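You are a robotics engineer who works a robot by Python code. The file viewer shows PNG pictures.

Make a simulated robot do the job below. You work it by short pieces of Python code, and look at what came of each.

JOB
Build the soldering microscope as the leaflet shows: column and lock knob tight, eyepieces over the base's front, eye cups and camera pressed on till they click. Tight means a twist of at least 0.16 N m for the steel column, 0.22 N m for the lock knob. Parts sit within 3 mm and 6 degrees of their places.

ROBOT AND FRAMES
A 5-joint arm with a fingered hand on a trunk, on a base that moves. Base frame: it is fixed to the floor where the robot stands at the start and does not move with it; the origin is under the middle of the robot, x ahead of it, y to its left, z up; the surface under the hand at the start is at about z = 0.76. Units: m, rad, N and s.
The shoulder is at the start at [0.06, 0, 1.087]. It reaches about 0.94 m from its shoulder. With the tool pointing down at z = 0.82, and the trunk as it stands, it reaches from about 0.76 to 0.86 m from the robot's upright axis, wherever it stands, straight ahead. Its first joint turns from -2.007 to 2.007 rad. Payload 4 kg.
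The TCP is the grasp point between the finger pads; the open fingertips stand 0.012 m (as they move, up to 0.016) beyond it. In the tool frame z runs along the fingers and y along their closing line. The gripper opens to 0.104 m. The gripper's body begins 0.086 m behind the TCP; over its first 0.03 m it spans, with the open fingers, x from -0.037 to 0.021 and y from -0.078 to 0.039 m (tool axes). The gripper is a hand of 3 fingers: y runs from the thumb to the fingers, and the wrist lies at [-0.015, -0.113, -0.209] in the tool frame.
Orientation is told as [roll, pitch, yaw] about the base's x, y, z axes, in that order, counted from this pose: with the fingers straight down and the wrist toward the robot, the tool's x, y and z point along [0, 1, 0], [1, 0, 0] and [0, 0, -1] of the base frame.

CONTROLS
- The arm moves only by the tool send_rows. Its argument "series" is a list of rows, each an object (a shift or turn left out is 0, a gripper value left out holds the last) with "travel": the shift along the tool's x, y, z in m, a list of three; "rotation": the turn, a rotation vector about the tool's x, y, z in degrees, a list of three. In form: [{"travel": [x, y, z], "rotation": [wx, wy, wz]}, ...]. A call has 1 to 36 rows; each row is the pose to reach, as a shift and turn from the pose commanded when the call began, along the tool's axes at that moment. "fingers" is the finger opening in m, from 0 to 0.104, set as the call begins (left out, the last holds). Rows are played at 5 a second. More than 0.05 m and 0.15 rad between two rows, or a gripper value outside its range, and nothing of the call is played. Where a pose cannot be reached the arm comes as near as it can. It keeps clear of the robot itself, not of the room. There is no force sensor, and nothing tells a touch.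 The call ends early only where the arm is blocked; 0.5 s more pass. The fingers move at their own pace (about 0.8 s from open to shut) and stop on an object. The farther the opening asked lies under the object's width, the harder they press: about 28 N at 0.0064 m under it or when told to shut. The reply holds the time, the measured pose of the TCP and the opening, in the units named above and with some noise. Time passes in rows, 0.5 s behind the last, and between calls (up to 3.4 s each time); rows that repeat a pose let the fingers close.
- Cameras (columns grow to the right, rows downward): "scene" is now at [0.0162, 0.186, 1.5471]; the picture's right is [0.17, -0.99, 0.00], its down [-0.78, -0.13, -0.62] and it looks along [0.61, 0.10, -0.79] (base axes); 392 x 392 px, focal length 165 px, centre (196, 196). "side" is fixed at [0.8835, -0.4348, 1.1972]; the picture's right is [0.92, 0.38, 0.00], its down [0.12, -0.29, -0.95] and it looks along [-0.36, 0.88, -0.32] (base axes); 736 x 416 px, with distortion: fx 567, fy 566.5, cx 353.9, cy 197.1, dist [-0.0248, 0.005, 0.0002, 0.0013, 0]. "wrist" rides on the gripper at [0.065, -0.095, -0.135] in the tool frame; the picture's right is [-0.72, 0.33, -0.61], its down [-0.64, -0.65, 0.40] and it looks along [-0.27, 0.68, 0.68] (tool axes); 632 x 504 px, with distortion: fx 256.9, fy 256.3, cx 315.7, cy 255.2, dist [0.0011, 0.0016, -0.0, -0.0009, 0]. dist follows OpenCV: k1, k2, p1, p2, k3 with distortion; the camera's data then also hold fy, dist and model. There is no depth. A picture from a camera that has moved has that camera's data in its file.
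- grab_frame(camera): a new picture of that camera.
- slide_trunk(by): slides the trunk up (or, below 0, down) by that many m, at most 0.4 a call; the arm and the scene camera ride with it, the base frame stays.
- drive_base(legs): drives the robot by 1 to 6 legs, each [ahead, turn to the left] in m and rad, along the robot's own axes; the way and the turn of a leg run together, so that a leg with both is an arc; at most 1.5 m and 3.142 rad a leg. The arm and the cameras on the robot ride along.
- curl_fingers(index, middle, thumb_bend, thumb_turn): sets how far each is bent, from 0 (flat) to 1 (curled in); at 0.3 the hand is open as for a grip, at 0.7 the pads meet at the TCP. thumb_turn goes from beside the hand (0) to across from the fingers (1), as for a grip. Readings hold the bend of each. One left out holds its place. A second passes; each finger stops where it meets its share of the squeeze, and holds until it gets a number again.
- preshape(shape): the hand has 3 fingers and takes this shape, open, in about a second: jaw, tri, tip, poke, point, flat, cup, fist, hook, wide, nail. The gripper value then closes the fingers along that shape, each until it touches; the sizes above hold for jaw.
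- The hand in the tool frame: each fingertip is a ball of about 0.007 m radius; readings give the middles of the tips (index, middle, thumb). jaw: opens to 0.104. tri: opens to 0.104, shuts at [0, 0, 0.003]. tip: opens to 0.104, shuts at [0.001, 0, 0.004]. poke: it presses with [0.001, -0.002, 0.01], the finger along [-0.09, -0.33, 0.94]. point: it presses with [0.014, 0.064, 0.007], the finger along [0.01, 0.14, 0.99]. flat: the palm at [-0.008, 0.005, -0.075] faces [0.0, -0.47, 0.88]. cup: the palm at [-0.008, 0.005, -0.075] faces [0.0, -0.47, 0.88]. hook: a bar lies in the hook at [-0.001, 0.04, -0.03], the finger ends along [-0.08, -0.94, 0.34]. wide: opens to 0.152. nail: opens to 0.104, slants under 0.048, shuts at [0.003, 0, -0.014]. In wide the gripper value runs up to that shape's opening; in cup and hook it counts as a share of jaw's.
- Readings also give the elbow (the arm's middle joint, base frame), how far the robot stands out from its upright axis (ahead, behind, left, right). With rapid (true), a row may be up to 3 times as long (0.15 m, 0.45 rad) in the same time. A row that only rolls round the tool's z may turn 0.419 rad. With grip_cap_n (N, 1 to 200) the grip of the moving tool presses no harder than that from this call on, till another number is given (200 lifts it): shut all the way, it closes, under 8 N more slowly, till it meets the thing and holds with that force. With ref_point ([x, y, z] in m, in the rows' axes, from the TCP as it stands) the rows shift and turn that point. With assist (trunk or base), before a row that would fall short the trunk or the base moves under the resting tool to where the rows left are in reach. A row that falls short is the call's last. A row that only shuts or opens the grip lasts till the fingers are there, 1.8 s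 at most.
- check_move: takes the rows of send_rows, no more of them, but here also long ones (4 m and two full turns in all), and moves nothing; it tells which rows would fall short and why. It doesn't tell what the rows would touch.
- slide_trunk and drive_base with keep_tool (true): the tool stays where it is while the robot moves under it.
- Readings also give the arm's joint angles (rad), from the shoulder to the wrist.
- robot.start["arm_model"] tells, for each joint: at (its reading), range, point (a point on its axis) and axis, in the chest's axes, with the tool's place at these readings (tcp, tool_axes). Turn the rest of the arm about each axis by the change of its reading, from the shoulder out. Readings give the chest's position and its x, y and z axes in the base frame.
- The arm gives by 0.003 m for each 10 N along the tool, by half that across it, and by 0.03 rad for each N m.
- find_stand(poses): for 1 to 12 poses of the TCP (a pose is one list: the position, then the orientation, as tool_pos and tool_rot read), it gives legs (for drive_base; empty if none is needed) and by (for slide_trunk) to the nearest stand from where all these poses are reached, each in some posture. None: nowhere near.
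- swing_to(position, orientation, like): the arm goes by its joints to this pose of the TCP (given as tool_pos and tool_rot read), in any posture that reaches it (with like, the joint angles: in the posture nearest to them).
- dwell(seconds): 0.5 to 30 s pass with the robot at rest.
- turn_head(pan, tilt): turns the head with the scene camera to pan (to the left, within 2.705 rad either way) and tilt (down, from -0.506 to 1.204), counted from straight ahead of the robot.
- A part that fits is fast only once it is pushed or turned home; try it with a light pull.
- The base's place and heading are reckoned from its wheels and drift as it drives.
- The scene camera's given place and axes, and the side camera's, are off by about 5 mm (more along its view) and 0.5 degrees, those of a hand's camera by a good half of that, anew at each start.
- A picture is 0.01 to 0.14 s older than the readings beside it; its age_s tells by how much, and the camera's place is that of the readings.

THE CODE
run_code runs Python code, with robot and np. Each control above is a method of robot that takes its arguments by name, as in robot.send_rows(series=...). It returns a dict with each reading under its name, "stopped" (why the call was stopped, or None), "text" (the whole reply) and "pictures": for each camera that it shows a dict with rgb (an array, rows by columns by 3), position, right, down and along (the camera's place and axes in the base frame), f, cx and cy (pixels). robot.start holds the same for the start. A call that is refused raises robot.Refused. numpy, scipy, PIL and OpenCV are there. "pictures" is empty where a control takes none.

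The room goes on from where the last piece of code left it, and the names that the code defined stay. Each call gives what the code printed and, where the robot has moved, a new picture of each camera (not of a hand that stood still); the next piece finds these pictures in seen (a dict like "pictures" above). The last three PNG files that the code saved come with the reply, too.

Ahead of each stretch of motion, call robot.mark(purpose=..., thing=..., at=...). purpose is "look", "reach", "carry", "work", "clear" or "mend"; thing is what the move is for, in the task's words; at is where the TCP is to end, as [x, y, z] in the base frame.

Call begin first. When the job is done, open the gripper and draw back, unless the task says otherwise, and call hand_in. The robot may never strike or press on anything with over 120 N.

Request:
begin()

```text
The code runs in /workdir/runs/start0.
t: 0.0
tool_pos: [0.5634, 0.0092, 1.0208]
tool_rot: [-0.005, 0.0, -0.003]
opening: 0.1035
shape: jaw
bend: [0.3, 0.3, 0.3, 0.97]
fingertips: [[0.006, 0.0579, 0.0038], [-0.0108, 0.0585, 0.0042], [-0.0004, -0.0586, 0.002]]
joint angles: [0.01, 0.15, 0.0, 2.08, 0.0, 0.264, -0.009]
elbow: [0.1475, -0.0014, 1.415]
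trunk travel left (down, up): [-0.6, 0.39]
robot x, y, heading: [-0.0029, -0.0006, -0.001]
stands out: [0.64, 0.286, 0.326, 0.326]
chest position: [-0.0006, -0.0004, 1.0861]
chest axes: [[1.0, 0.0, 0.0], [0.0, 1.0, -0.0001], [0.0, 0.0001, 1.0]]
head pan, tilt: [0.169, 0.908]
at 0 s; pictures: scene, wrist, side
```

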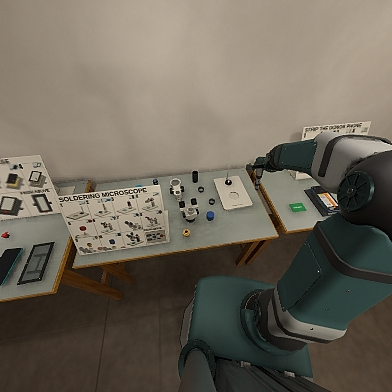

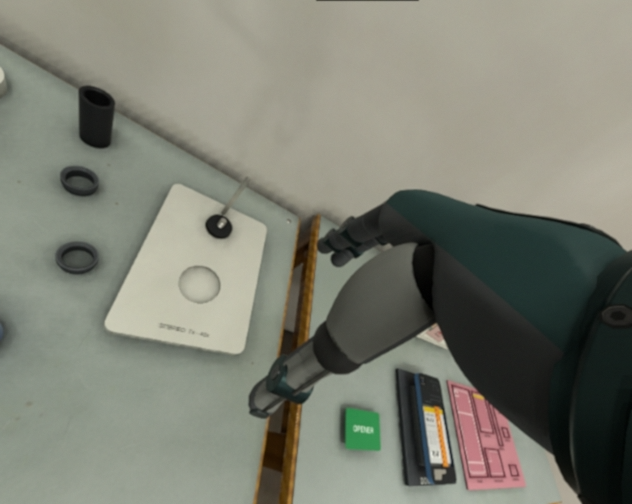

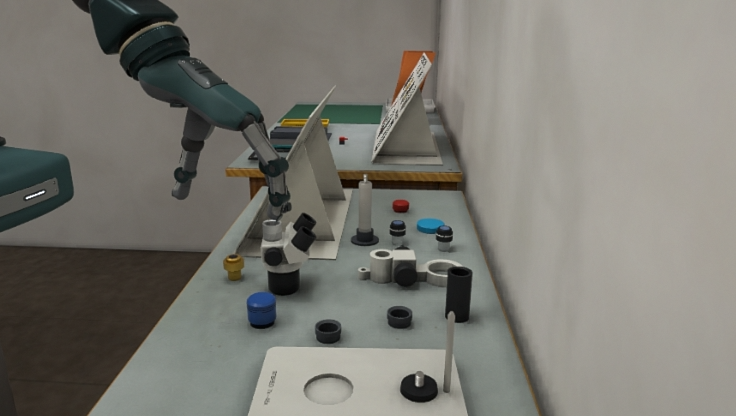

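```python
import numpy as np, cv2
from PIL import Image
print(robot.start.keys())
for k,v in robot.start.items():
    if k not in ('pictures','text'): print(k, v)
P=robot.start['pictures']
for k,v in P.items():
    print(k,{a:b for a,b in v.items() if a!='rgb'})
def save(name, rgb, box=None, s=1):
    im=Image.fromarray(np.asarray(rgb).astype(np.uint8))
    if box: im=im.crop(box)
    im=im.resize((int(im.width*s),int(im.height*s)),Image.LANCZOS)
    im.save(name)
save('a.png',P['scene']['rgb'],(50,165,180,265),8)
save('b.png',P['side']['rgb'],(200,150,520,416),4)
save('c.png',P['scene']['rgb'],(140,155,280,255),8)
```

```text
dict_keys(['stopped', 'text', 't', 'tool_pos', 'tool_rot', 'opening', 'shape', 'bend', 'fingertips', 'joint angles', 'elbow', 'trunk travel left (down, up)', 'robot x, y, heading', 'stands out', 'chest position', 'chest axes', 'head pan, tilt', 'pictures', 'arm_model'])
stopped None
t 0.0
tool_pos [0.5634, 0.0092, 1.0208]
tool_rot [-0.005, 0.0, -0.003]
opening 0.1035
shape jaw
bend [0.3, 0.3, 0.3, 0.97]
fingertips [[0.006, 0.0579, 0.0038], [-0.0108, 0.0585, 0.0042], [-0.0004, -0.0586, 0.002]]
joint angles [0.01, 0.15, 0.0, 2.08, 0.0, 0.264, -0.009]
elbow [0.1475, -0.0014, 1.415]
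trunk travel left (down, up) [-0.6, 0.39]
robot x, y, heading [-0.0029, -0.0006, -0.001]
stands out [0.64, 0.286, 0.326, 0.326]
chest position [-0.0006, -0.0004, 1.0861]
chest axes [[1.0, 0.0, 0.0], [0.0, 1.0, -0.0001], [0.0, 0.0001, 1.0]]
head pan, tilt [0.169, 0.908]
arm_model {'at': [0.00995, 0.15062, 0.0, 2.08096, 0.0, 0.26424, -0.0082], 'range': [[-1.95477, 1.95477], [-0.31416, 2.70526], [0.0, 0.0], [0.03491, 2.56563], [0.0, 0.0], [-2.00713, 2.00713], [-3.00197, 3.00197]], 'point': [[0.06, -0.0001, -0.0999], [0.06, -0.0001, 0.0001], [0.0753, -0.0002, 0.1007], [0.1478, -0.001, 0.33], [0.2604, -0.0021, 0.2898], [0.4507, -0.004, 0.1418], [0.4929, -0.0044, 0.0859]], 'axis': [[0.0, 0.0001, -1.0], [0.01, 0.9999, 0.0001], [0.0, 0.0, 0.0], [0.01, 0.9999, 0.0001], [0.0, 0.0, 0.0], [0.01, 0.9999, 0.0001], [0.6018, -0.006, -0.7987]], 'slides': [False, False, False, False, False, False, False], 'tcp': [0.5643, 0.0097, -0.0675], 'tool_axes': [[0.0035, 1.0, -0.0049], [1.0, -0.0035, 0.0], [-0.0001, -0.0049, -1.0]]}
scene {'position': array([0.0162, 0.186 , 1.5471]), 'right': array([ 1.678e-01, -9.858e-01,  1.000e-04]), 'down': array([-0.777 , -0.1323, -0.6155]), 'along': array([ 0.6068,  0.1032, -0.7882]), 'f': 164.8, 'cx': 196.0, 'cy': 196.0, 'age_s': 0.027}
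wrist {'position': array([0.4691, 0.0754, 1.1534]), 'right': array([ 0.3227, -0.7171,  0.6177]), 'down': array([-0.6556, -0.6401, -0.4005]), 'along': array([ 0.6827, -0.2757, -0.6768]), 'f': 256.9, 'cx': 315.7, 'cy': 255.2, 'fy': 256.3, 'dist': array([ 0.0011,  0.0016, -0.    , -0.0009,  0.    ]), 'model': 'radial', 'age_s': 0.044}
side {'position': array([ 0.8835, -0.4348,  1.1972]), 'right': array([0.9239, 0.3827, 0.    ]), 'down': array([ 0.1217, -0.2937, -0.9481]), 'along': array([-0.3628,  0.8759, -0.3179]), 'f': 567.0, 'cx': 353.9, 'cy': 197.1, 'fy': 566.5, 'dist': array([-0.0248,  0.005 ,  0.0002,  0.0013,  0.    ]), 'model': 'radial', 'age_s': 0.037}
at 0 s; pictures: a.png, b.png, c.png
```

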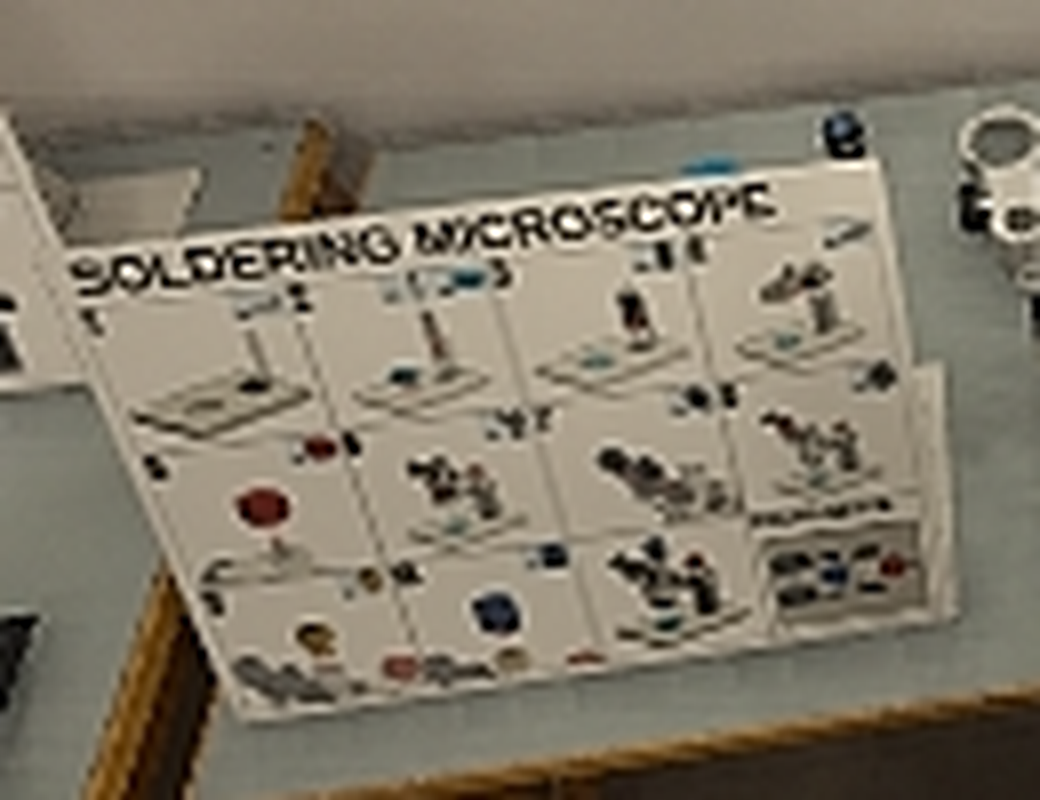

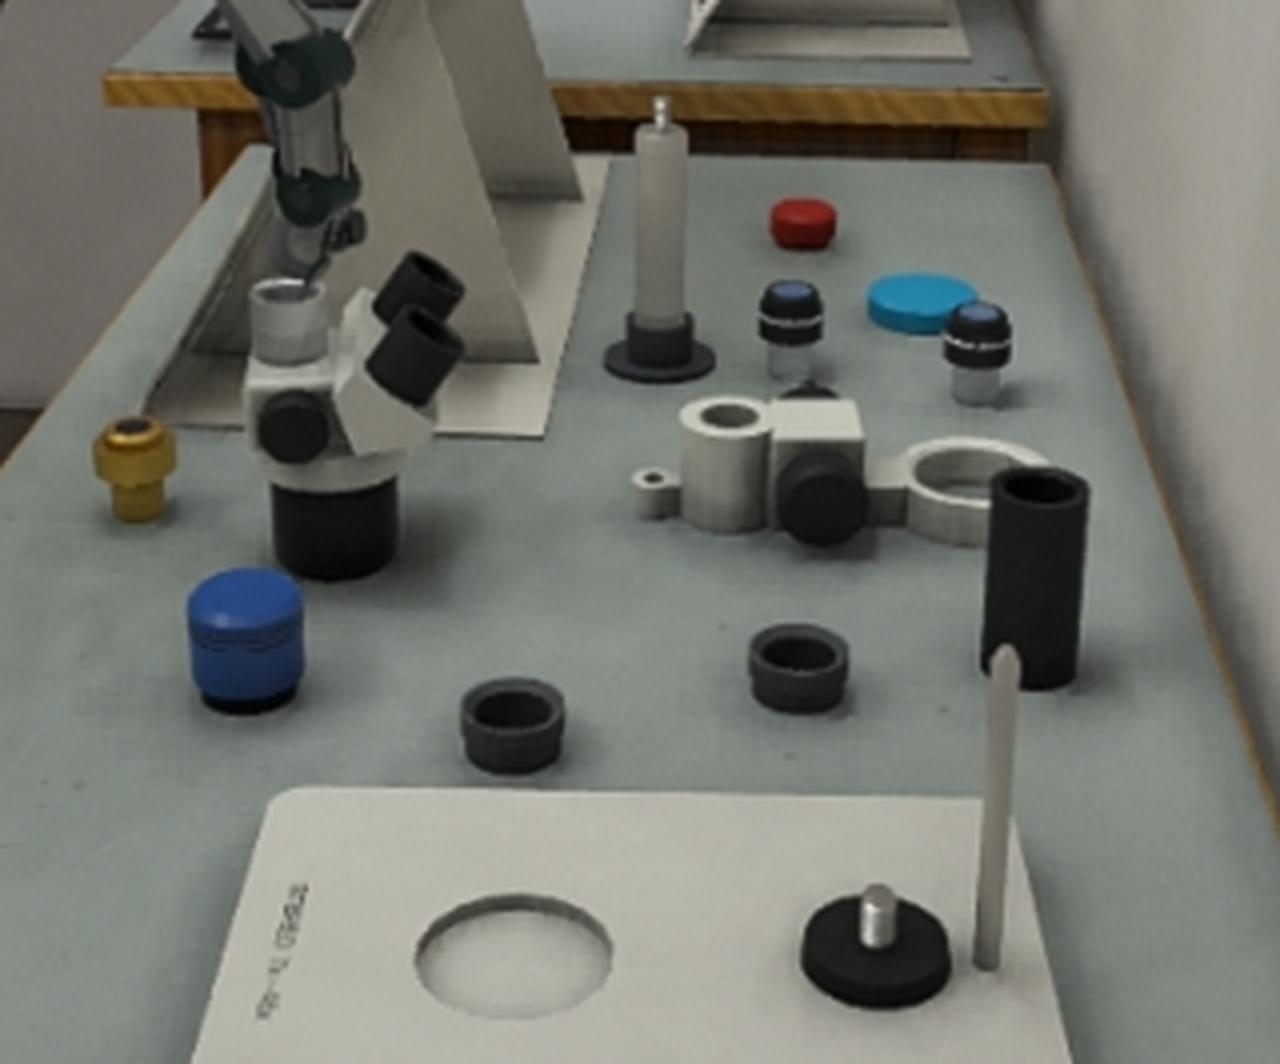

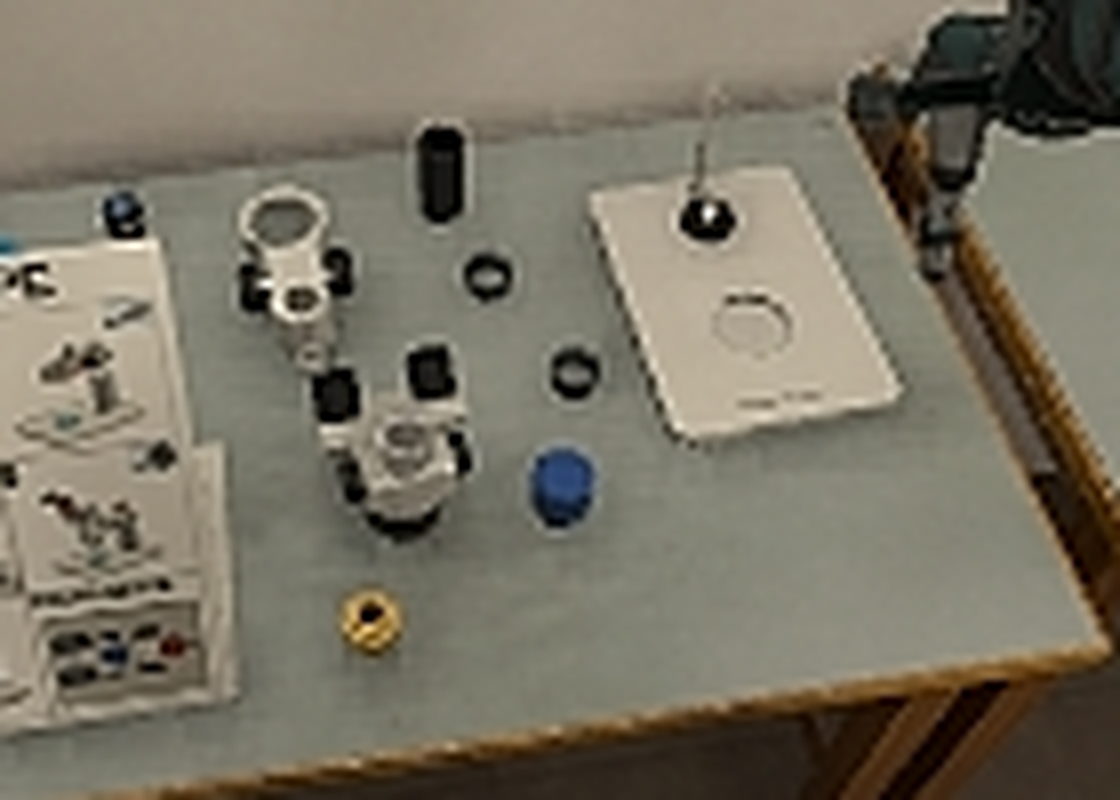

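```python
from scipy.spatial.transform import Rotation as Rot
def K_of(c): return np.array([[c['f'],0,c['cx']],[0,c.get('fy',c['f']),c['cy']],[0,0,1.]])
def D_of(c): return np.array(c.get('dist',np.zeros(5)),float)
def R_of(c): return np.array([c['right'],c['down'],c['along']],float)
def ray(c,uv):
    p=cv2.undistortPoints(np.array(uv,float).reshape(1,1,2),K_of(c),D_of(c)).ravel()
    d=R_of(c).T@np.array([p[0],p[1],1.]); return d/np.linalg.norm(d)
def onz(c,uv,z):
    d=ray(c,uv); o=np.array(c['position']); return o+d*(z-o[2])/d[2]
def proj(c,X):
    X=np.array(X,float).reshape(-1,3)
    Y=(R_of(c)@(X-np.array(c['position'])).T).T
    uv,_=cv2.projectPoints(Y,np.zeros(3),np.zeros(3),K_of(c),D_of(c))
    return uv.reshape(-1,2).squeeze()
def tri(obs):
    A=np.zeros((3,3));b=np.zeros(3)
    for c,uv in obs:
        d=ray(c,uv);M=np.eye(3)-np.outer(d,d);A+=M;b+=M@np.array(c['position'])
    X=np.linalg.solve(A,b)
    return X,[np.round(proj(c,X)-np.array(uv),1) for c,uv in obs]
np.set_printoptions(precision=4,suppress=True,linewidth=150)
def avg(cam,n=6):
    fs=[robot.grab_frame(camera=cam) for i in range(n)]
    ps=[f['pictures'][cam] for f in fs]
    c=dict(ps[-1]); c['rgb']=np.mean([p['rgb'].astype(float) for p in ps],0)
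    for k in ('position','right','down','along'): c[k]=np.mean([p[k] for p in ps],0)
    return c
r=robot.grab_frame(camera='scene'); print(r.keys(), r['text'])
S0=avg('scene',8);D0=avg('side',8);W0=avg('wrist',8)
save('a.png',S0['rgb'],(50,165,180,265),8)
save('b.png',W0['rgb'],(0,40,320,380),3)
for n,uv in dict(lfTL=(57,196),lfTR=(160,185),lfBL=(80,255),lfBR=(166,243)).items():
    print(n,onz(S0,uv,0.76))
sd=lambda x,y:(200+x/4-0.5,150+y/4-0.5)
sc=lambda x,y:(140+x/8-0.5,155+y/8-0.5)
for n,a,b in [('gold top',sd(133,425),sc(371,612)),('blue top',sd(247,592),sc(563,470)),('cup1',sd(513,700),sc(576,368)),('cup2',sd(799,648),sc(489,272)),('sleeve top',sd(1040,485),sc(441,135)),('stud top',sd(878,890),sc(709,208)),('ring',sd(978,465),sc(284,218)),('bore',sd(727,413),sc(300,298)),('port',sd(288,293),sc(403,438)),('recess',sd(514,955),sc(753,325))]:
    print(n,*tri([(D0,a),(S0,b)]))
for n,a in dict(col=sd(660,358),red=sd(803,235),plate=sd(922,308),ep1=sd(790,372),ep2=sd(975,393),sleeve=sd(1030,668),head=sd(335,550),blue=sd(247,690),gold=sd(138,510),cup1=sd(513,750),cup2=sd(799,690),lfr=sd(545,435),lfl=sd(130,422),lfr2=sd(608,160)).items():
    print(n,onz(D0,a,0.76))
```

```text
dict_keys(['stopped', 'text', 'taken', 'pictures']) taken
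lfTL [0.4808 1.1193 0.76  ]
lfTR [0.6715 0.5309 0.76  ]
lfBL [0.1805 0.7711 0.76  ]
lfBR [0.3058 0.386  0.76  ]
gold top [0.3636 0.2939 0.8021] [array([ 1.5, -0.9]), array([0.3, 0.5])]
blue top [0.4842 0.1889 0.8021] [array([ 2.4, -1.5]), array([0.4, 0.6])]
cup1 [0.5871 0.191  0.7796] [array([ 1.5, -1.1]), array([0.2, 0.4])]
cup2 [0.6671 0.2666 0.7781] [array([ 1.7, -1.4]), array([0.2, 0.5])]
sleeve top [0.7431 0.3161 0.8381] [array([ 3. , -2.9]), array([0.3, 0.9])]
stud top [0.7423 0.1066 0.8003] [array([ 1.6, -1.3]), array([0.2, 0.3])]
ring [0.6916 0.4339 0.7825] [array([ 1.3, -1.2]), array([0.2, 0.4])]
bore [0.5935 0.3941 0.8072] [array([ 1.9, -1.7]), array([0.3, 0.7])]
port [0.4453 0.288  0.8757] [array([ 1.2, -0.8]), array([0.2, 0.4])]
recess [0.6471 0.0654 0.7799] [array([ 2.7, -1.9]), array([0.4, 0.5])]
col [0.5043 0.5357 0.76  ]
red [0.5134 0.7361 0.76  ]
plate [0.6066 0.6514 0.76  ]
ep1 [0.5696 0.5436 0.76  ]
ep2 [0.6595 0.5531 0.76  ]
sleeve [0.7409 0.311  0.76  ]
head [0.4554 0.2944 0.76  ]
blue [0.4795 0.1855 0.76  ]
gold [0.3596 0.294  0.76  ]
cup1 [0.5863 0.1869 0.76  ]
cup2 [0.6662 0.2633 0.76  ]
lfr [0.489  0.4306 0.76  ]
lfl [0.3047 0.3694 0.76  ]
lfr2 [0.3558 0.8233 0.76  ]
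at 0 s; pictures: a.png, b.png
```

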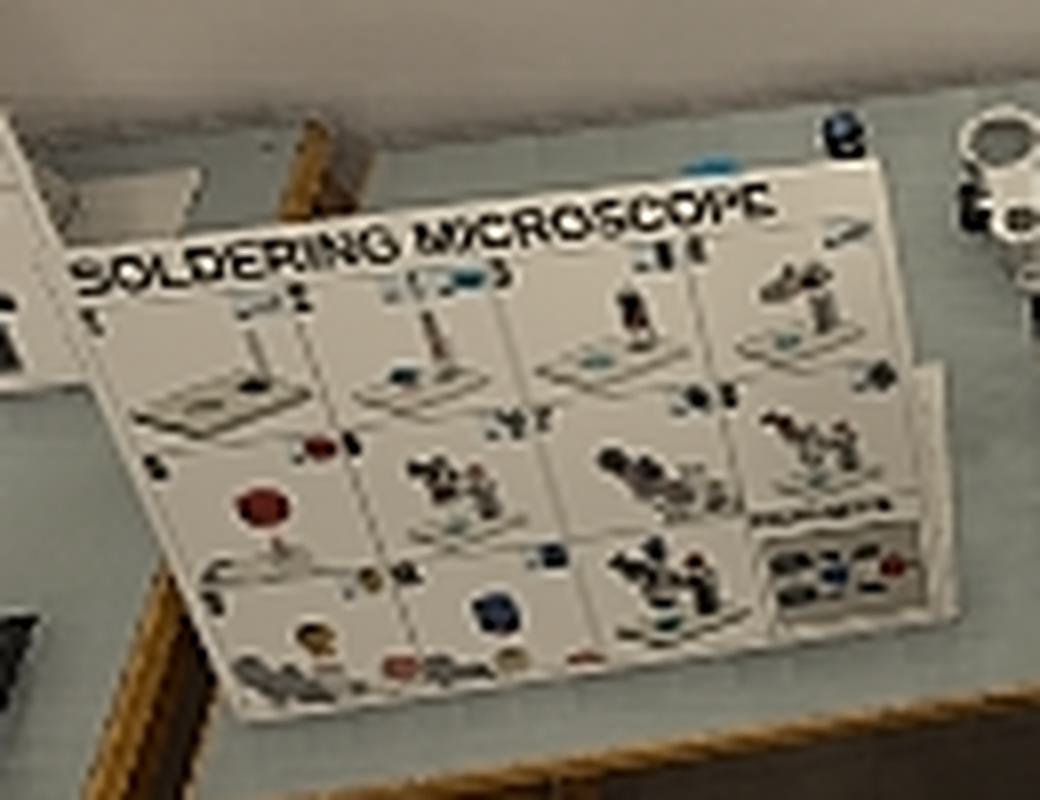

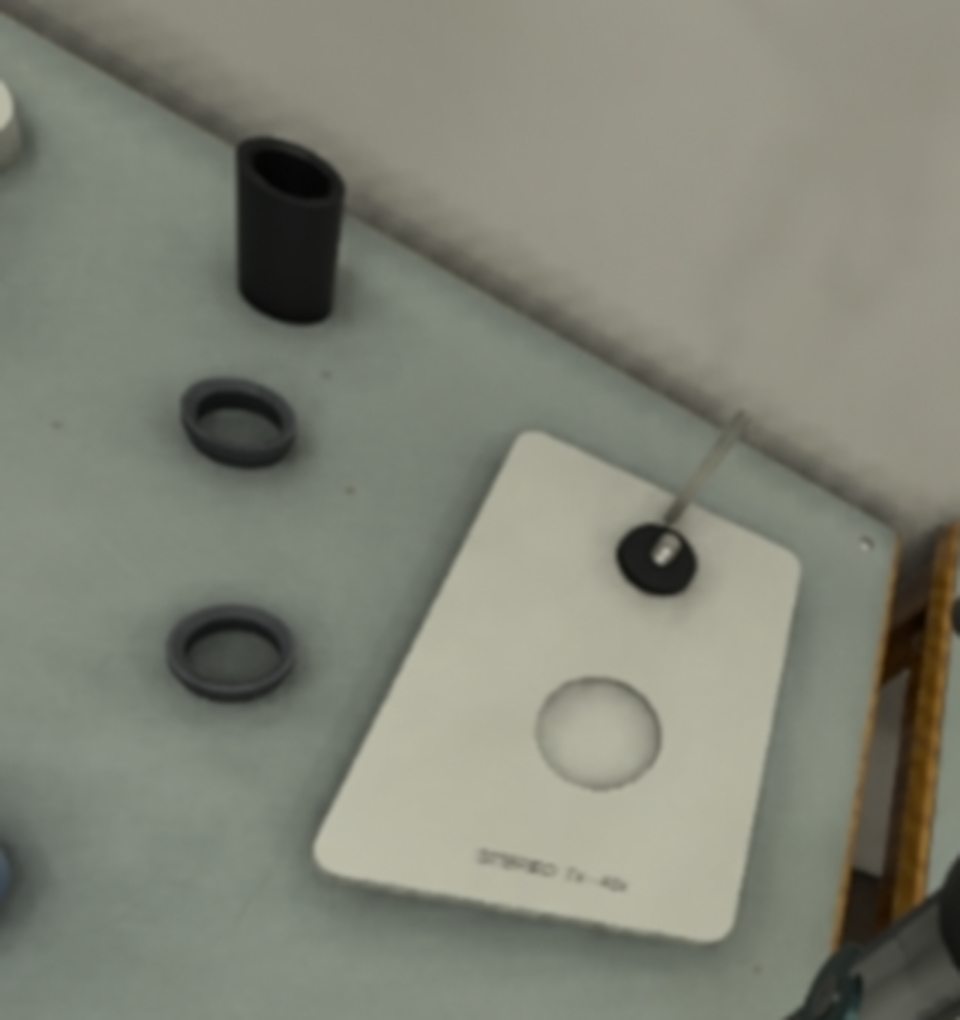

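```python
def grid(name,c,box,s,step=10,gain=1.0,gamma=1.0,pts=None):
    a=np.clip(255*(np.clip(np.asarray(c['rgb'],float)*gain/255,0,1))**gamma,0,255).astype(np.uint8)
    x0,y0,x1,y1=[int(t) for t in box]
    im=np.array(Image.fromarray(a).crop((x0,y0,x1,y1)).resize((int((x1-x0)*s),int((y1-y0)*s)),Image.BICUBIC))
    f=lambda u,v:(int(round((u-x0+0.5)*s-0.5)),int(round((v-y0+0.5)*s-0.5)))
    if step:
        for x in range(-(-x0//step)*step,x1,step):
            p=f(x,y0)[0]; cv2.line(im,(p,0),(p,8),(255,255,0),1); cv2.putText(im,str(x),(p-10,20),0,0.35,(255,255,0),1)
        for y in range(-(-y0//step)*step,y1,step):
            p=f(x0,y)[1]; cv2.line(im,(0,p),(8,p),(255,255,0),1); cv2.putText(im,str(y),(10,p+4),0,0.35,(255,255,0),1)
    if pts is not None:
        for P_,col in pts:
            for u,v in np.array(P_).reshape(-1,2):
                if abs(u)<5000 and abs(v)<5000: cv2.circle(im,f(u,v),1,col,-1)
    Image.fromarray(im).save(name)
grid('a.png',S0,(0,100,392,392),3.5,20,gamma=0.6)
grid('b.png',D0,(0,0,500,300),3,20,gamma=0.8)
```

```text
at 0 s; pictures: a.png, b.png
```

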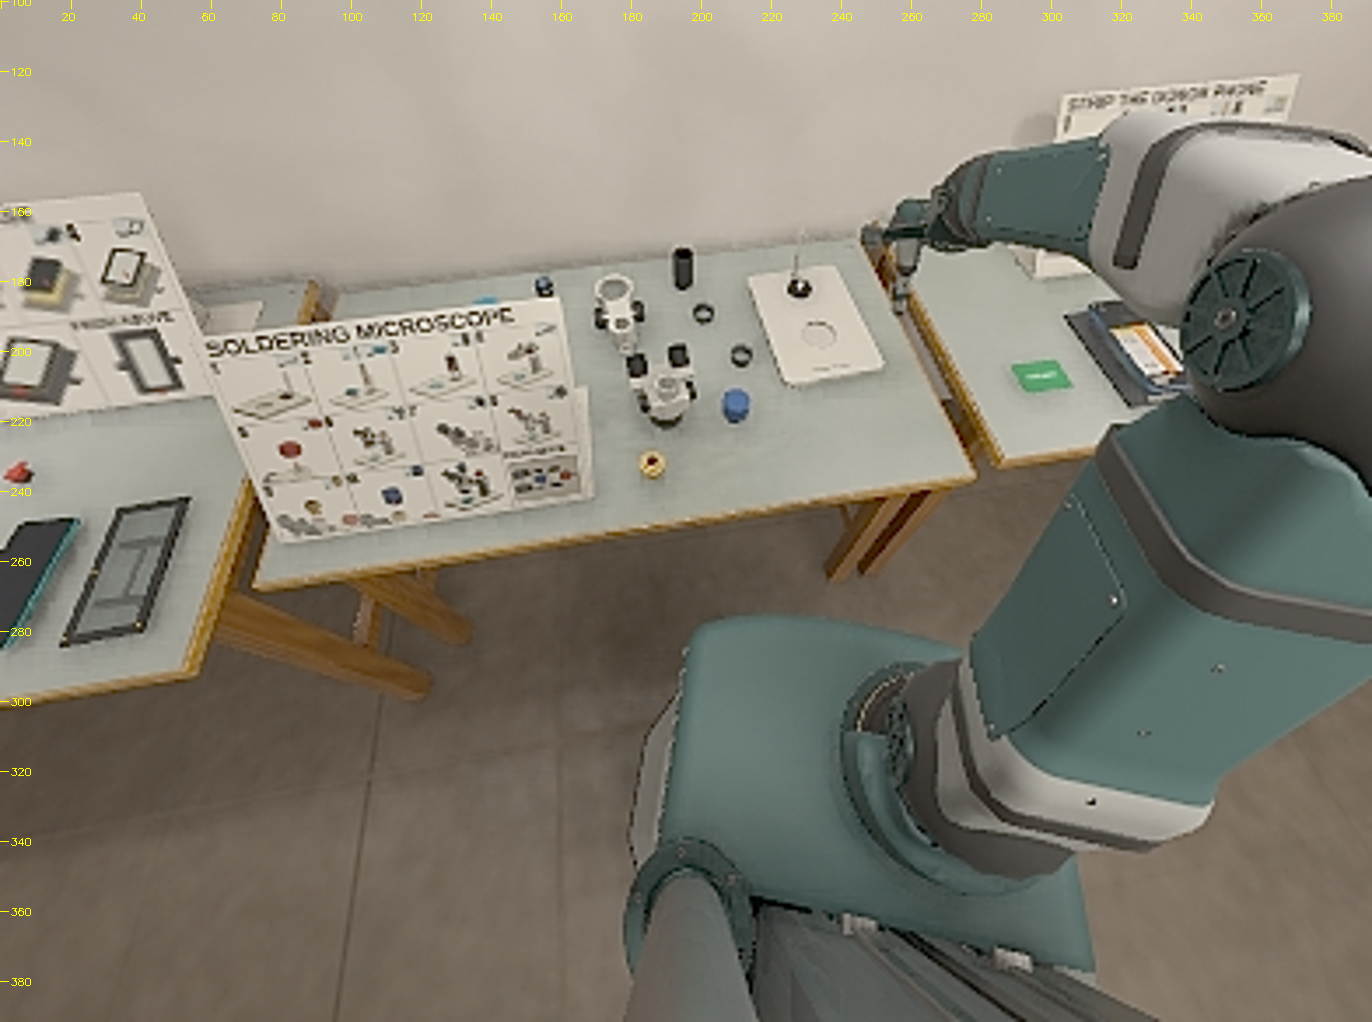

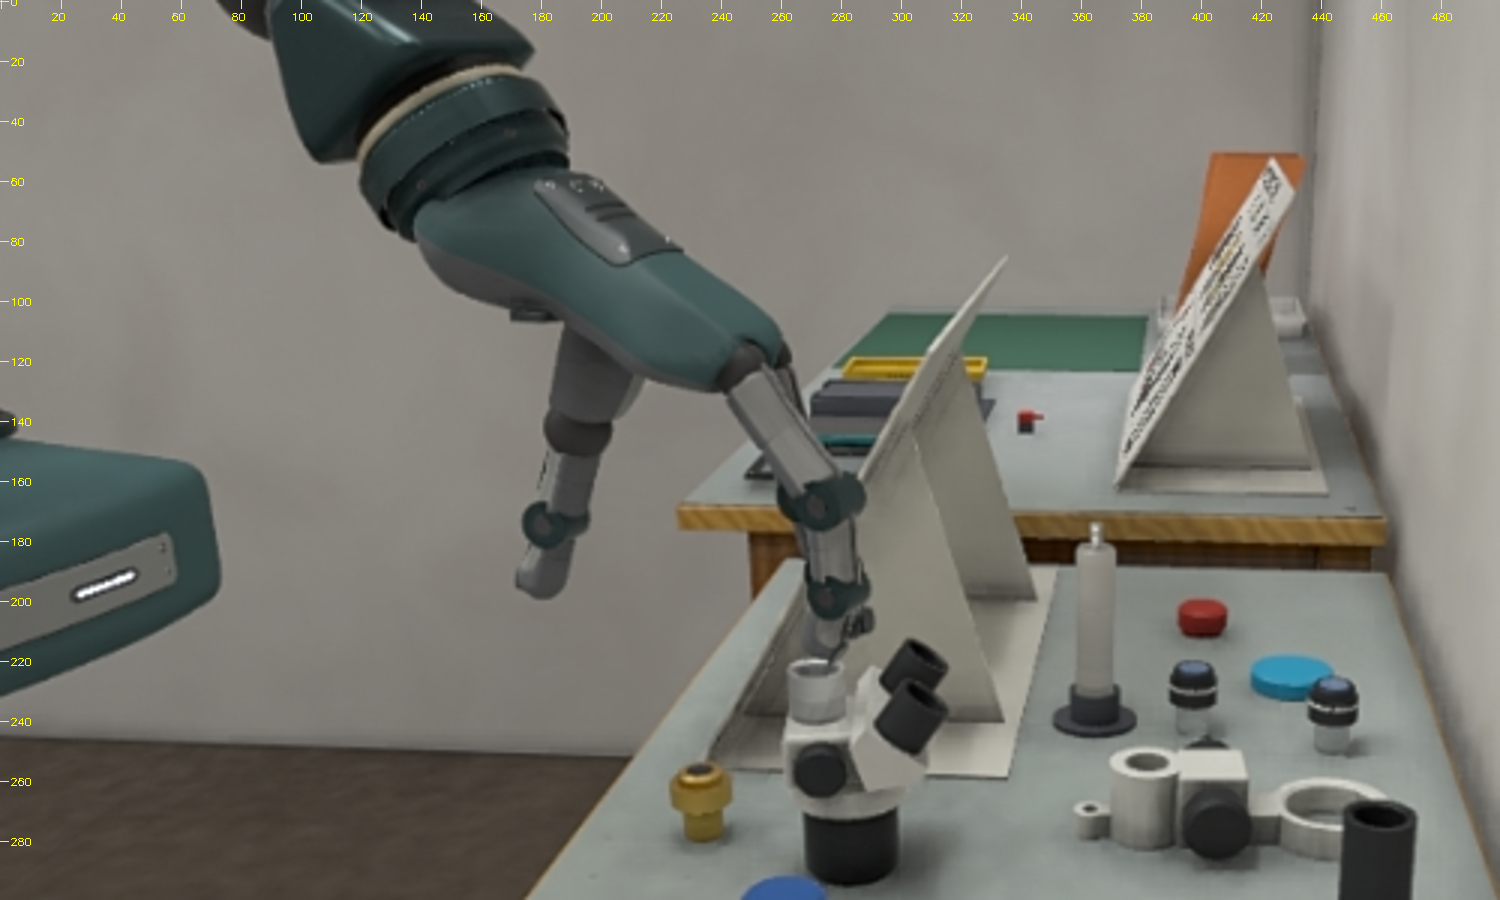

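```python
sa=lambda x,y:(x/3.5-0.5,100+y/3.5-0.5)
sb=lambda x,y:(x/3-0.5,y/3-0.5)
FL=onz(S0,sa(255,585),.76);FR=onz(S0,sa(975,477),.76);BR=onz(S0,sa(860,238),.76)
print('FL',FL,'FR',FR,'BR',BR, 'BL',onz(D0,sb(1388,574),.76),'FLs',onz(D0,sb(790,560),.76),onz(D0,sb(530,895),.76),onz(D0,sb(1497,880),.76))
d=FL-FR;phi=np.arctan2(d[1],d[0])-np.pi/2;print(np.degrees(phi))
PHI=np.radians(21.5)
U=np.array([np.cos(PHI),np.sin(PHI),0]);V=np.array([-np.sin(PHI),np.cos(PHI),0]);Z=np.array([0,0,1.])
uv_=lambda X:np.array([X@U,X@V,X[2]])
for n,X in dict(FL=FL,FR=FR,BR=BR,BL=onz(D0,sb(1388,574),.76),b2=onz(D0,sb(1497,880),.76),f2=onz(D0,sb(530,895),.76),legR=onz(S0,sa(835,577),0),legR2=onz(S0,sa(868,572),0),legL=onz(S0,sa(466,635),0),legL2=onz(S0,sa(425,688),0)).items(): print(n,uv_(X))
X,e=tri([(S0,sa(560,297)),(D0,sb(930,350))]);print('leaf TR',X,uv_(X),e)
X,e=tri([(S0,sa(203,337)),(D0,sb(1005,257))]);print('leaf TL',X,uv_(X),e)
X,e=tri([(S0,sa(705,625)),(D0,sb(195,465))]);print('chest',X,e)
print('chest front low',ray(D0,sb(218,595)))
for z in (0.1,0.2,0.3): print('base',onz(S0,sa(632,830),z),onz(S0,sa(650,730),z),onz(S0,sa(676,690),z))
for z in (0.95,): print('plat',[onz(S0,sa(*p),z) for p in [(705,625),(800,617),(950,645),(665,830),(1090,970),(1075,870)]])
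```

```text
FL [0.1268 0.7741 0.76  ] FR [ 0.4387 -0.1666  0.76  ] BR [ 0.9298 -0.0083  0.76  ] BL [0.6165 0.9195 0.76  ] FLs [0.1338 0.7619 0.76  ] [0.3163 0.1961 0.76  ] [0.7863 0.4096 0.76  ]
18.341233411477653
FL [0.4017 0.6738 0.76  ]
FR [ 0.3471 -0.3158  0.76  ]
BR [ 0.862  -0.3485  0.76  ]
BL [0.9106 0.6296 0.76  ]
b2 [0.8817 0.0929 0.76  ]
f2 [0.3662 0.0666 0.76  ]
legR [ 0.4243 -0.2913  0.    ]
legR2 [ 0.4185 -0.3792  0.    ]
legL [0.4803 0.6335 0.    ]
legL2 [0.386  0.7232 0.    ]
leaf TR [0.4516 0.4164 1.0244] [0.5728 0.2219 1.0244] [array([0.2, 0.6]), array([ 1.1, -1.1])]
leaf TL [0.3235 0.8014 1.0243] [0.5947 0.6271 1.0243] [array([0.3, 0.6]), array([ 0.7, -0.9])]
chest [0.1319 0.1889 0.979 ] [array([0.3, 0.4]), array([ 1. , -0.3])]
chest front low [-0.738   0.6115 -0.2853]
base [-0.0637  0.2803  0.1   ] [0.0971 0.2792 0.1   ] [0.1764 0.2388 0.1   ]
base [-0.0582  0.2738  0.2   ] [0.0915 0.2728 0.2   ] [0.1653 0.2352 0.2   ]
base [-0.0527  0.2672  0.3   ] [0.0859 0.2663 0.3   ] [0.1543 0.2315 0.3   ]
plat [array([0.1389, 0.1903, 0.95  ]), array([0.1609, 0.1021, 0.95  ]), array([ 0.1602, -0.0363,  0.95  ]), array([-0.0124,  0.1993,  0.95  ]), array([-0.036 , -0.1117,  0.95  ]), array([ 0.0173, -0.1137,  0.95  ])]
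at 0 s; pictures: none, as the robot has not moved
```

```python
PHI=np.radians(18.5)
U=np.array([np.cos(PHI),np.sin(PHI),0]);V=np.array([-np.sin(PHI),np.cos(PHI),0])
uv_=lambda X:np.array([np.dot(X,U),np.dot(X,V),X[2]])
xy_=lambda u,v,z:u*U+v*V+z*Z
AM=robot.start['arm_model']
R0=np.array([[0,1,0],[1,0,0],[0,0,-1.]]).T
def rpy2R(r): return Rot.from_euler('xyz',r).as_matrix()@R0
def R2rpy(R): return Rot.from_matrix(R@R0.T).as_euler('xyz')
def T_(R,p):
    T=np.eye(4);T[:3,:3]=R;T[:3,3]=p;return T
def orth(R):
    u,s,vt=np.linalg.svd(R);return u@vt
inv=np.linalg.inv
def Tr(r): return T_(rpy2R(r['tool_rot']),r['tool_pos'])
def Tchest(r): return T_(orth(np.array(r['chest axes']).T),r['chest position'])
JI=[0,1,3,5,6]
at=np.array(AM['at'])[JI];JP=np.array(AM['point'])[JI];JA=np.array(AM['axis'])[JI];JA/=np.linalg.norm(JA,axis=1)[:,None]
LIM=np.array(AM['range'])[JI]
T0=T_(orth(np.array(AM['tool_axes']).T),AM['tcp'])
def fk(q,full=False):
    T=np.eye(4);Ts=[]
    for i in range(5):
        R=Rot.from_rotvec(JA[i]*(q[i]-at[i])).as_matrix()
        T=T@T_(R,JP[i]-R@JP[i]);Ts.append(T)
    if full: return T@T0,Ts
    return T@T0
def qof(r): return np.array(r['joint angles'])[JI]
st=robot.start
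print(Tchest(st)@fk(qof(st)),Tr(st))
A_T=T0[:3,:3].T@JA[4]; W_T=(inv(T0)@np.r_[JP[3],1])[:3]
print(A_T,W_T,(inv(T0)@np.r_[JP[4],1])[:3])
# side-picture outline of the hand, put on the tool's mid plane
def onplane(c,uv,p,n):
    d=ray(c,uv);o=np.array(c['position']);return o+d*((p-o)@n)/(d@n)
Tt=Tr(st)
for n,p in dict(tipT=(543,578),j1T=(548,524),j2T=(578,432),baseT=(603,360),tipF=(826,645),j1F=(832,597),j2F=(818,502),knuck=(745,365),fl_lo=(410,240),fl_lo2=(360,180),fl_hi=(568,140),fl_hi2=(520,70),wr_lo=(315,160),wr_hi=(533,48),back=(600,172),back2=(775,325),heel=(450,290),heel2=(515,320),wr3=(272,20)).items():
    X=onplane(D0,sb(*p),Tt[:3,3]-0.008*Tt[:3,0],Tt[:3,0]);print(n,(inv(Tt)@np.r_[X,1])[:3])
for i,t in enumerate(st['fingertips']):
    X=(Tt@np.r_[t,1])[:3];print(i,(proj(D0,X)+.5)*3,proj(W0,X))
Image.fromarray(W0['rgb'].astype(np.uint8)).resize((1264,1008),Image.BICUBIC).save('a.png')
```

```text
[[ 0.0029  1.      0.0018  0.5642]
 [ 1.     -0.0029 -0.0055  0.0092]
 [-0.0055  0.0018 -1.      1.0193]
 [ 0.      0.      0.      1.    ]] [[ 0.003   1.     -0.      0.5634]
 [ 1.     -0.003  -0.005   0.0092]
 [-0.005   0.     -1.      1.0208]
 [ 0.      0.      0.      1.    ]]
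[0.     0.6018 0.7986] [-0.0151 -0.1136 -0.2092] [-0.0151 -0.0714 -0.1533]
tipT [-0.008  -0.0509  0.0011]
j1T [-0.008  -0.0466 -0.0184]
j2T [-0.008  -0.0308 -0.0512]
baseT [-0.008  -0.0185 -0.0756]
tipF [-0.008   0.0587  0.0096]
j1F [-0.008   0.0616 -0.0068]
j2F [-0.008   0.0581 -0.0371]
knuck [-0.008   0.0345 -0.0778]
fl_lo [-0.008  -0.0923 -0.11  ]
fl_lo2 [-0.008  -0.1108 -0.1287]
fl_hi [-0.008  -0.0251 -0.1431]
fl_hi2 [-0.008  -0.041  -0.1637]
wr_lo [-0.008  -0.1294 -0.1346]
wr_hi [-0.008  -0.0354 -0.1701]
back [-0.008  -0.014  -0.1339]
back2 [-0.008   0.0458 -0.0907]
heel [-0.008  -0.0777 -0.0945]
heel2 [-0.008  -0.0521 -0.0862]
wr3 [-0.008  -0.1404 -0.1789]
0 [845.204  614.1271] [325.5396 247.3801]
1 [820.232  631.6545] [339.4701 259.9297]
2 [539.544  571.6617] [269.5339 395.2236]
at 0 s; pictures: a.png
```

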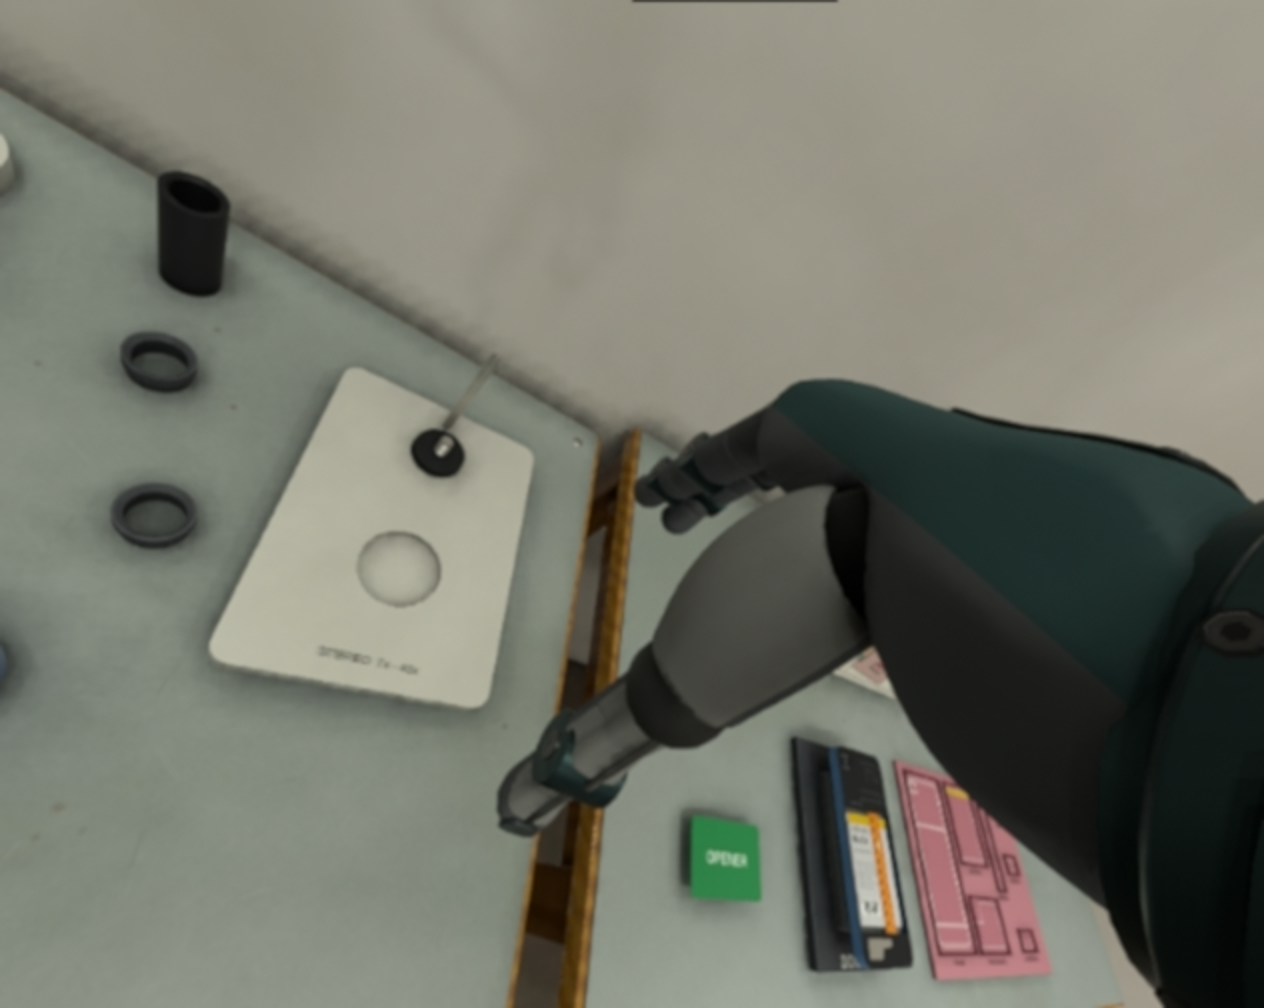

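```python
from scipy.optimize import least_squares
def Rz(a): return Rot.from_rotvec([0,0,a]).as_matrix()
def chest_at(cu,cv,h,z):  # bench coords, heading relative to u
    return T_(Rz(PHI+h),xy_(cu,cv,z))
L1=np.hypot(*(JP[2]-JP[1])[[0,2]]);L2=np.hypot(*(JP[3]-JP[2])[[0,2]])
O1=np.arctan2((JP[2]-JP[1])[0],(JP[2]-JP[1])[2])-at[1]
O2=np.arctan2((JP[3]-JP[2])[0],(JP[3]-JP[2])[2])-at[1]-at[2]
O3=np.arctan2(JA[4][0],JA[4][2])-at[1]-at[2]-at[3]
def wrap(a): return (a+np.pi)%(2*np.pi)-np.pi
def ik(T,C):
    """analytic; returns q, out-of-plane error (rad) or None"""
    t=inv(C)@T;R=t[:3,:3];w=t[:3,3]+R@W_T-np.array([.06,0,0]);a=R@A_T
    az=np.arctan2(w[1],w[0]);r=np.hypot(w[0],w[1]);d=np.hypot(r,w[2])
    if d>L1+L2-1e-4: return None,None
    er=np.array([np.cos(az),np.sin(az),0]);en=np.array([-np.sin(az),np.cos(az),0])
    th=np.arctan2(r,w[2]);b1=np.arccos((L1**2+d*d-L2**2)/(2*L1*d));b2=np.arccos(np.clip((L2**2+d*d-L1**2)/(2*L2*d),-1,1))
    q2=th-b1-O1;q24=th+b2-O2;pa=np.arctan2(a@er,a[2])%(2*np.pi)
    q=np.array([-az,q2,q24-q2,pa-O3-q24,0.])
    Rq=fk(q)[:3,:3];rv=Rot.from_matrix(Rq.T@R).as_rotvec();q[4]=wrap(rv@A_T)
    return q,np.arcsin(a@en)
def inlim(q,m=0.02): return q is not None and np.all(q>LIM[:,0]+m) and np.all(q<LIM[:,1]-m) and q[2]>0.3
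print(ik(Tr(st),Tchest(st)),qof(st))
def seg(a,b,ra,rb,n): return [(np.array(a)+(np.array(b)-np.array(a))*t,ra+(rb-ra)*t) for t in np.linspace(0,1,n)]
def hand_sph(o=0.06):
    h=o/2+0.007
    s=seg(W_T,W_T+A_T*0.045,.058,.056,3)+[(W_T+A_T*0.08,.047)]+seg([-.008,-.05,-.115],[-.005,.025,-.088],.035,.026,4)+[(np.array([.065,-.095,-.135]),.025)]
    for x in (.006,-.011): s+=seg([x*1.5,.0345,-.078],[x*1.3,.025+h*.55,-.04],.011,.012,3)+seg([x*1.3,.025+h*.55,-.04],[x,h,.004],.012,.007,5)
    s+=seg([0,-.015,-.075],[0,-.015-h*.4,-.05],.018,.013,3)+seg([0,-.015-h*.4,-.05],[0,-h,.003],.012,.007,6)
    return np.array([p for p,r in s]),np.array([r for p,r in s])
def body(q,C,o=0.06):
    T,Ts=fk(q,True);T=C@T
    P,r=hand_sph(o);P=P@T[:3,:3].T+T[:3,3]
    el=(C@Ts[1]@np.r_[JP[2],1])[:3];wr=(C@Ts[2]@np.r_[JP[3],1])[:3];sh=(C@np.r_[JP[1],1])[:3]
    s=seg(el,wr,.07,.055,9)+seg(sh,el,.075,.075,7)
    return np.vstack([P,[p for p,_ in s]]),np.r_[r,[x for _,x in s]]
for n,X in dict(TR=np.array([0.4516,0.4164,1.0244]),TL=np.array([0.3235,0.8014,1.0243]),BR=onz(D0,sb(708,760),.765),footR=onz(D0,sb(1008,775),.76),supR=onz(D0,sb(1003,720),.76),supL=onz(D0,sb(1037,600),.76),footL=onz(D0,sb(1055,568),.76)).items(): print(n,uv_(X))
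PARTS=dict(col=(.5043,.5357),red=(.5134,.7361),plate=(.6066,.6514),ep1=(.5696,.5436),ep2=(.6595,.5531),sleeve=(.741,.313),head=(.4554,.2944),cam=(.48,.187),gold=(.361,.294),cup1=(.5865,.189),cup2=(.6665,.265),stud=(.7423,.1066),rec=(.6471,.0654),bore=(.5935,.3941),ring=(.6916,.4339))
for n,p in PARTS.items(): print(n,uv_(np.r_[p,0])[:2])
```

```text
(array([ 0.0106,  0.1462,  2.0791,  0.2705, -0.0091]), np.float64(0.0006989758200527566)) [ 0.01   0.15   2.08   0.264 -0.009]
TR [0.5604 0.2516 1.0244]
TL [0.5611 0.6573 1.0243]
BR [0.4133 0.2529 0.765 ]
footR [0.5997 0.255  0.76  ]
supR [0.5877 0.3411 0.76  ]
supL [0.5893 0.5885 0.76  ]
footL [0.5974 0.6734 0.76  ]
col [0.6482 0.348 ]
red [0.7204 0.5352]
plate [0.7819 0.4253]
ep1 [0.7127 0.3348]
ep2 [0.8009 0.3153]
sleeve [0.802  0.0617]
head [0.5253 0.1347]
cam [0.5145 0.025 ]
gold [0.4356 0.1643]
cup1 [ 0.6162 -0.0069]
cup2 [0.7161 0.0398]
stud [ 0.7378 -0.1344]
rec [ 0.6344 -0.1433]
bore [0.6879 0.1854]
ring [0.7935 0.192 ]
at 0 s; pictures: none, as the robot has not moved
```

```python
from scipy.optimize import brentq
def Rtool(yaw,tilt=0,gam=0):
    """yaw: bench azimuth of the closing line (thumb->fingers); gam: fingers' side lowered; tilt: about tool y"""
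    return Rz(PHI+yaw)@Rot.from_rotvec([0,gam,0]).as_matrix()@R0@Rot.from_rotvec([0,tilt,0]).as_matrix()
def oop(T,C):
    t=inv(C)@T;R=t[:3,:3];w=t[:3,3]+R@W_T-np.array([.06,0,0]);a=R@A_T
    az=np.arctan2(w[1],w[0]);return a@np.array([-np.sin(az),np.cos(az),0])
def solve_tilt(p,yaw,C,gam=0):
    f=lambda t:oop(T_(Rtool(yaw,t,gam),p),C)
    try: return brentq(f,-1.1,1.1)
    except: return None
def solve_yaw(p,C,rev=False,tilt=0,gam=0):
    S=(C@np.array([.06,0,0,1]))[:3];d=uv_(p-S);y0=np.arctan2(d[1],d[0])+(np.pi if rev else 0)
    return brentq(lambda y:oop(T_(Rtool(y,tilt,gam),p),C),y0-1,y0+1)
LB=np.array([.413,.765]);LT=np.array([.561,1.024]);WALL=0.885
def d_leaf(P):
    u=P@U;v=P@V;z=P[:,2];e=LT-LB;t=np.clip(((u-LB[0])*e[0]+(z-LB[1])*e[1])/(e@e),0,1)
    du=u-LB[0]-t*e[0];dz=z-LB[1]-t*e[1];dv=np.maximum(0,np.maximum(.252-v,v-.657))
    d=np.sqrt(du**2+dz**2+dv**2)
    a=np.array([.588,.76]);e=np.array([.52,.96])-a;t=np.clip(((u-a[0])*e[0]+(z-a[1])*e[1])/(e@e),0,1)
    for vv in (.341,.589): d=np.minimum(d,np.sqrt((u-a[0]-t*e[0])**2+(z-a[1]-t*e[1])**2+(v-vv)**2))
    return d
def clear(q,C,o=.06):
    P,r=body(q,C,o);return (d_leaf(P)-r).min(),(WALL-P@U-r).min()
tg=dict(col=(.648,.348,.86,.045),red=(.72,.535,.772,.06),plate=(.782,.425,.772,.07),ep1=(.713,.335,.795,.05),ep2=(.801,.315,.795,.05),sleeve=(.802,.062,.825,.06))
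for (cu,cv,h) in [(.2,.2,0),(.2,.2,1.0),(.28,.25,.5)]:
  for z in (1.2,1.35):
    C=chest_at(cu,cv,h,z);print('stand',cu,cv,h,z)
    for n,(u,v,zz,o) in tg.items():
        p=xy_(u,v,zz);out=[]
        for rev,tl in ((0,0),(0,.25),(0,-.25),(1,.12),(1,-.12),(1,.4),(1,-.4)):
            T=T_(Rtool(solve_yaw(p,C,rev,tl),tl),p);q,e=ik(T,C)
            if inlim(q): out.append('%d/%.2f:L%.0f,W%.0f'%(rev,tl,*(1000*np.array(clear(q,C,o)))))
        print('  ',n,*out)
```

```text
stand 0.2 0.2 0 1.2
   col 0/0.00:L-42,W181 0/0.25:L-55,W184 0/-0.25:L-48,W190 1/0.12:L49,W79 1/-0.12:L52,W76 1/0.40:L53,W62 1/-0.40:L56,W52
   red 0/0.00:L3,W108 0/0.25:L-6,W103 0/-0.25:L-7,W123
   plate 0/0.00:L40,W41 0/0.25:L30,W42 0/-0.25:L32,W52
   ep1 0/0.00:L-11,W115 0/0.25:L-25,W118 0/-0.25:L-18,W123 1/0.12:L87,W9 1/-0.12:L90,W8 1/0.40:L86,W-10 1/-0.40:L95,W-15
   ep2 0/0.00:L60,W27 0/0.25:L47,W30 0/-0.25:L53,W33 1/-0.12:L40,W-83
   sleeve 0/0.00:L151,W25 0/0.25:L146,W35 0/-0.25:L140,W25 1/-0.12:L112,W-88
stand 0.2 0.2 0 1.35
   col 0/0.00:L-42,W181 0/0.25:L-55,W184 0/-0.25:L-48,W190 1/0.12:L49,W79 1/-0.12:L52,W76 1/0.40:L53,W62 1/-0.40:L56,W52
   red 0/0.00:L5,W108 0/0.25:L-3,W103 0/-0.25:L-5,W123
   plate 0/0.00:L45,W41 0/0.25:L34,W42 0/-0.25:L36,W52
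   ep1 0/0.00:L-8,W115 0/0.25:L-21,W118 0/-0.25:L-15,W123 1/0.12:L87,W9 1/-0.12:L90,W8
   ep2 0/0.00:L64,W27 0/0.25:L51,W30 0/-0.25:L57,W33
   sleeve 0/0.00:L155,W25 0/0.25:L149,W35 0/-0.25:L144,W25
stand 0.2 0.2 1.0 1.2
   col 0/0.00:L-45,W182 0/0.25:L-50,W185 0/-0.25:L-48,W188 1/0.12:L52,W71 1/-0.12:L51,W71 1/0.40:L53,W51 1/-0.40:L54,W48
   red 0/0.00:L-4,W106 0/0.25:L-13,W104 0/-0.25:L-14,W120
   plate 0/0.00:L33,W41 0/0.25:L22,W43 0/-0.25:L25,W50
   ep1 0/0.00:L-16,W116 0/0.25:L-31,W119 0/-0.25:L-23,W120 1/0.12:L89,W3 1/-0.12:L90,W4 1/0.40:L69,W-19 1/-0.40:L90,W-18
   ep2 0/0.00:L53,W28 0/0.25:L39,W31 0/-0.25:L47,W32
   sleeve 0/0.00:L137,W26 0/0.25:L131,W37 0/-0.25:L126,W26
stand 0.2 0.2 1.0 1.35
   col 0/0.00:L-45,W182 0/0.25:L-50,W185 0/-0.25:L-48,W188 1/0.12:L52,W71 1/-0.12:L51,W71 1/0.40:L53,W51 1/-0.40:L54,W48
   red 0/0.00:L-2,W106 0/0.25:L-10,W104 0/-0.25:L-12,W120
   plate 0/0.00:L37,W41 0/0.25:L25,W43 0/-0.25:L29,W50
   ep1 0/0.00:L-12,W116 0/0.25:L-28,W119 0/-0.25:L-19,W120 1/-0.12:L76,W4
   ep2 0/0.00:L59,W28 0/0.25:L45,W31 0/-0.25:L52,W32
   sleeve 0/0.00:L144,W26 0/0.25:L137,W37 0/-0.25:L134,W26
stand 0.28 0.25 0.5 1.2
   col 1/0.12:L52,W71 1/-0.12:L51,W70 1/0.40:L53,W52 1/-0.40:L54,W48
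   red 0/0.00:L9,W107 0/0.25:L3,W104 0/-0.25:L-1,W122 1/0.12:L99,W24 1/-0.12:L111,W15 1/0.40:L81,W12 1/-0.40:L109,W-9
   plate 0/0.00:L54,W41 0/0.25:L44,W43 0/-0.25:L46,W50 1/0.12:L123,W-58 1/-0.12:L127,W-60 1/0.40:L93,W-77 1/-0.40:L109,W-84
   ep1 0/0.00:L-13,W116 0/0.25:L-21,W119 0/-0.25:L-17,W120 1/0.12:L89,W2 1/-0.12:L90,W3 1/0.40:L91,W-19 1/-0.40:L93,W-18
   ep2 0/0.00:L66,W29 0/0.25:L52,W32 0/-0.25:L60,W31 1/0.12:L137,W-89 1/-0.12:L141,W-87 1/0.40:L109,W-113 1/-0.40:L125,W-106
   sleeve 0/0.00:L140,W27 0/0.25:L130,W41 0/-0.25:L131,W24 1/0.12:L132,W-93 1/-0.12:L138,W-82 1/0.40:L90,W-122 1/-0.40:L119,W-91
stand 0.28 0.25 0.5 1.35
   col 0/0.00:L-46,W145 0/0.25:L-48,W140 0/-0.25:L-48,W147 1/0.12:L52,W71 1/-0.12:L51,W70 1/0.40:L53,W52 1/-0.40:L54,W48
   red 0/0.00:L12,W107 0/0.25:L6,W104 0/-0.25:L2,W122 1/0.12:L80,W24 1/-0.12:L94,W15
   plate 0/0.00:L57,W41 0/0.25:L47,W43 0/-0.25:L49,W50 1/-0.12:L115,W-60
   ep1 0/0.00:L-13,W116 0/0.25:L-21,W119 0/-0.25:L-17,W120 1/0.12:L89,W2 1/-0.12:L90,W3 1/0.40:L91,W-19 1/-0.40:L93,W-18
   ep2 0/0.00:L71,W29 0/0.25:L56,W32 0/-0.25:L65,W31 1/0.12:L156,W-89 1/-0.12:L166,W-87
   sleeve 0/0.00:L145,W27 0/0.25:L134,W41 0/-0.25:L135,W24
at 0 s; pictures: none, as the robot has not moved
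```

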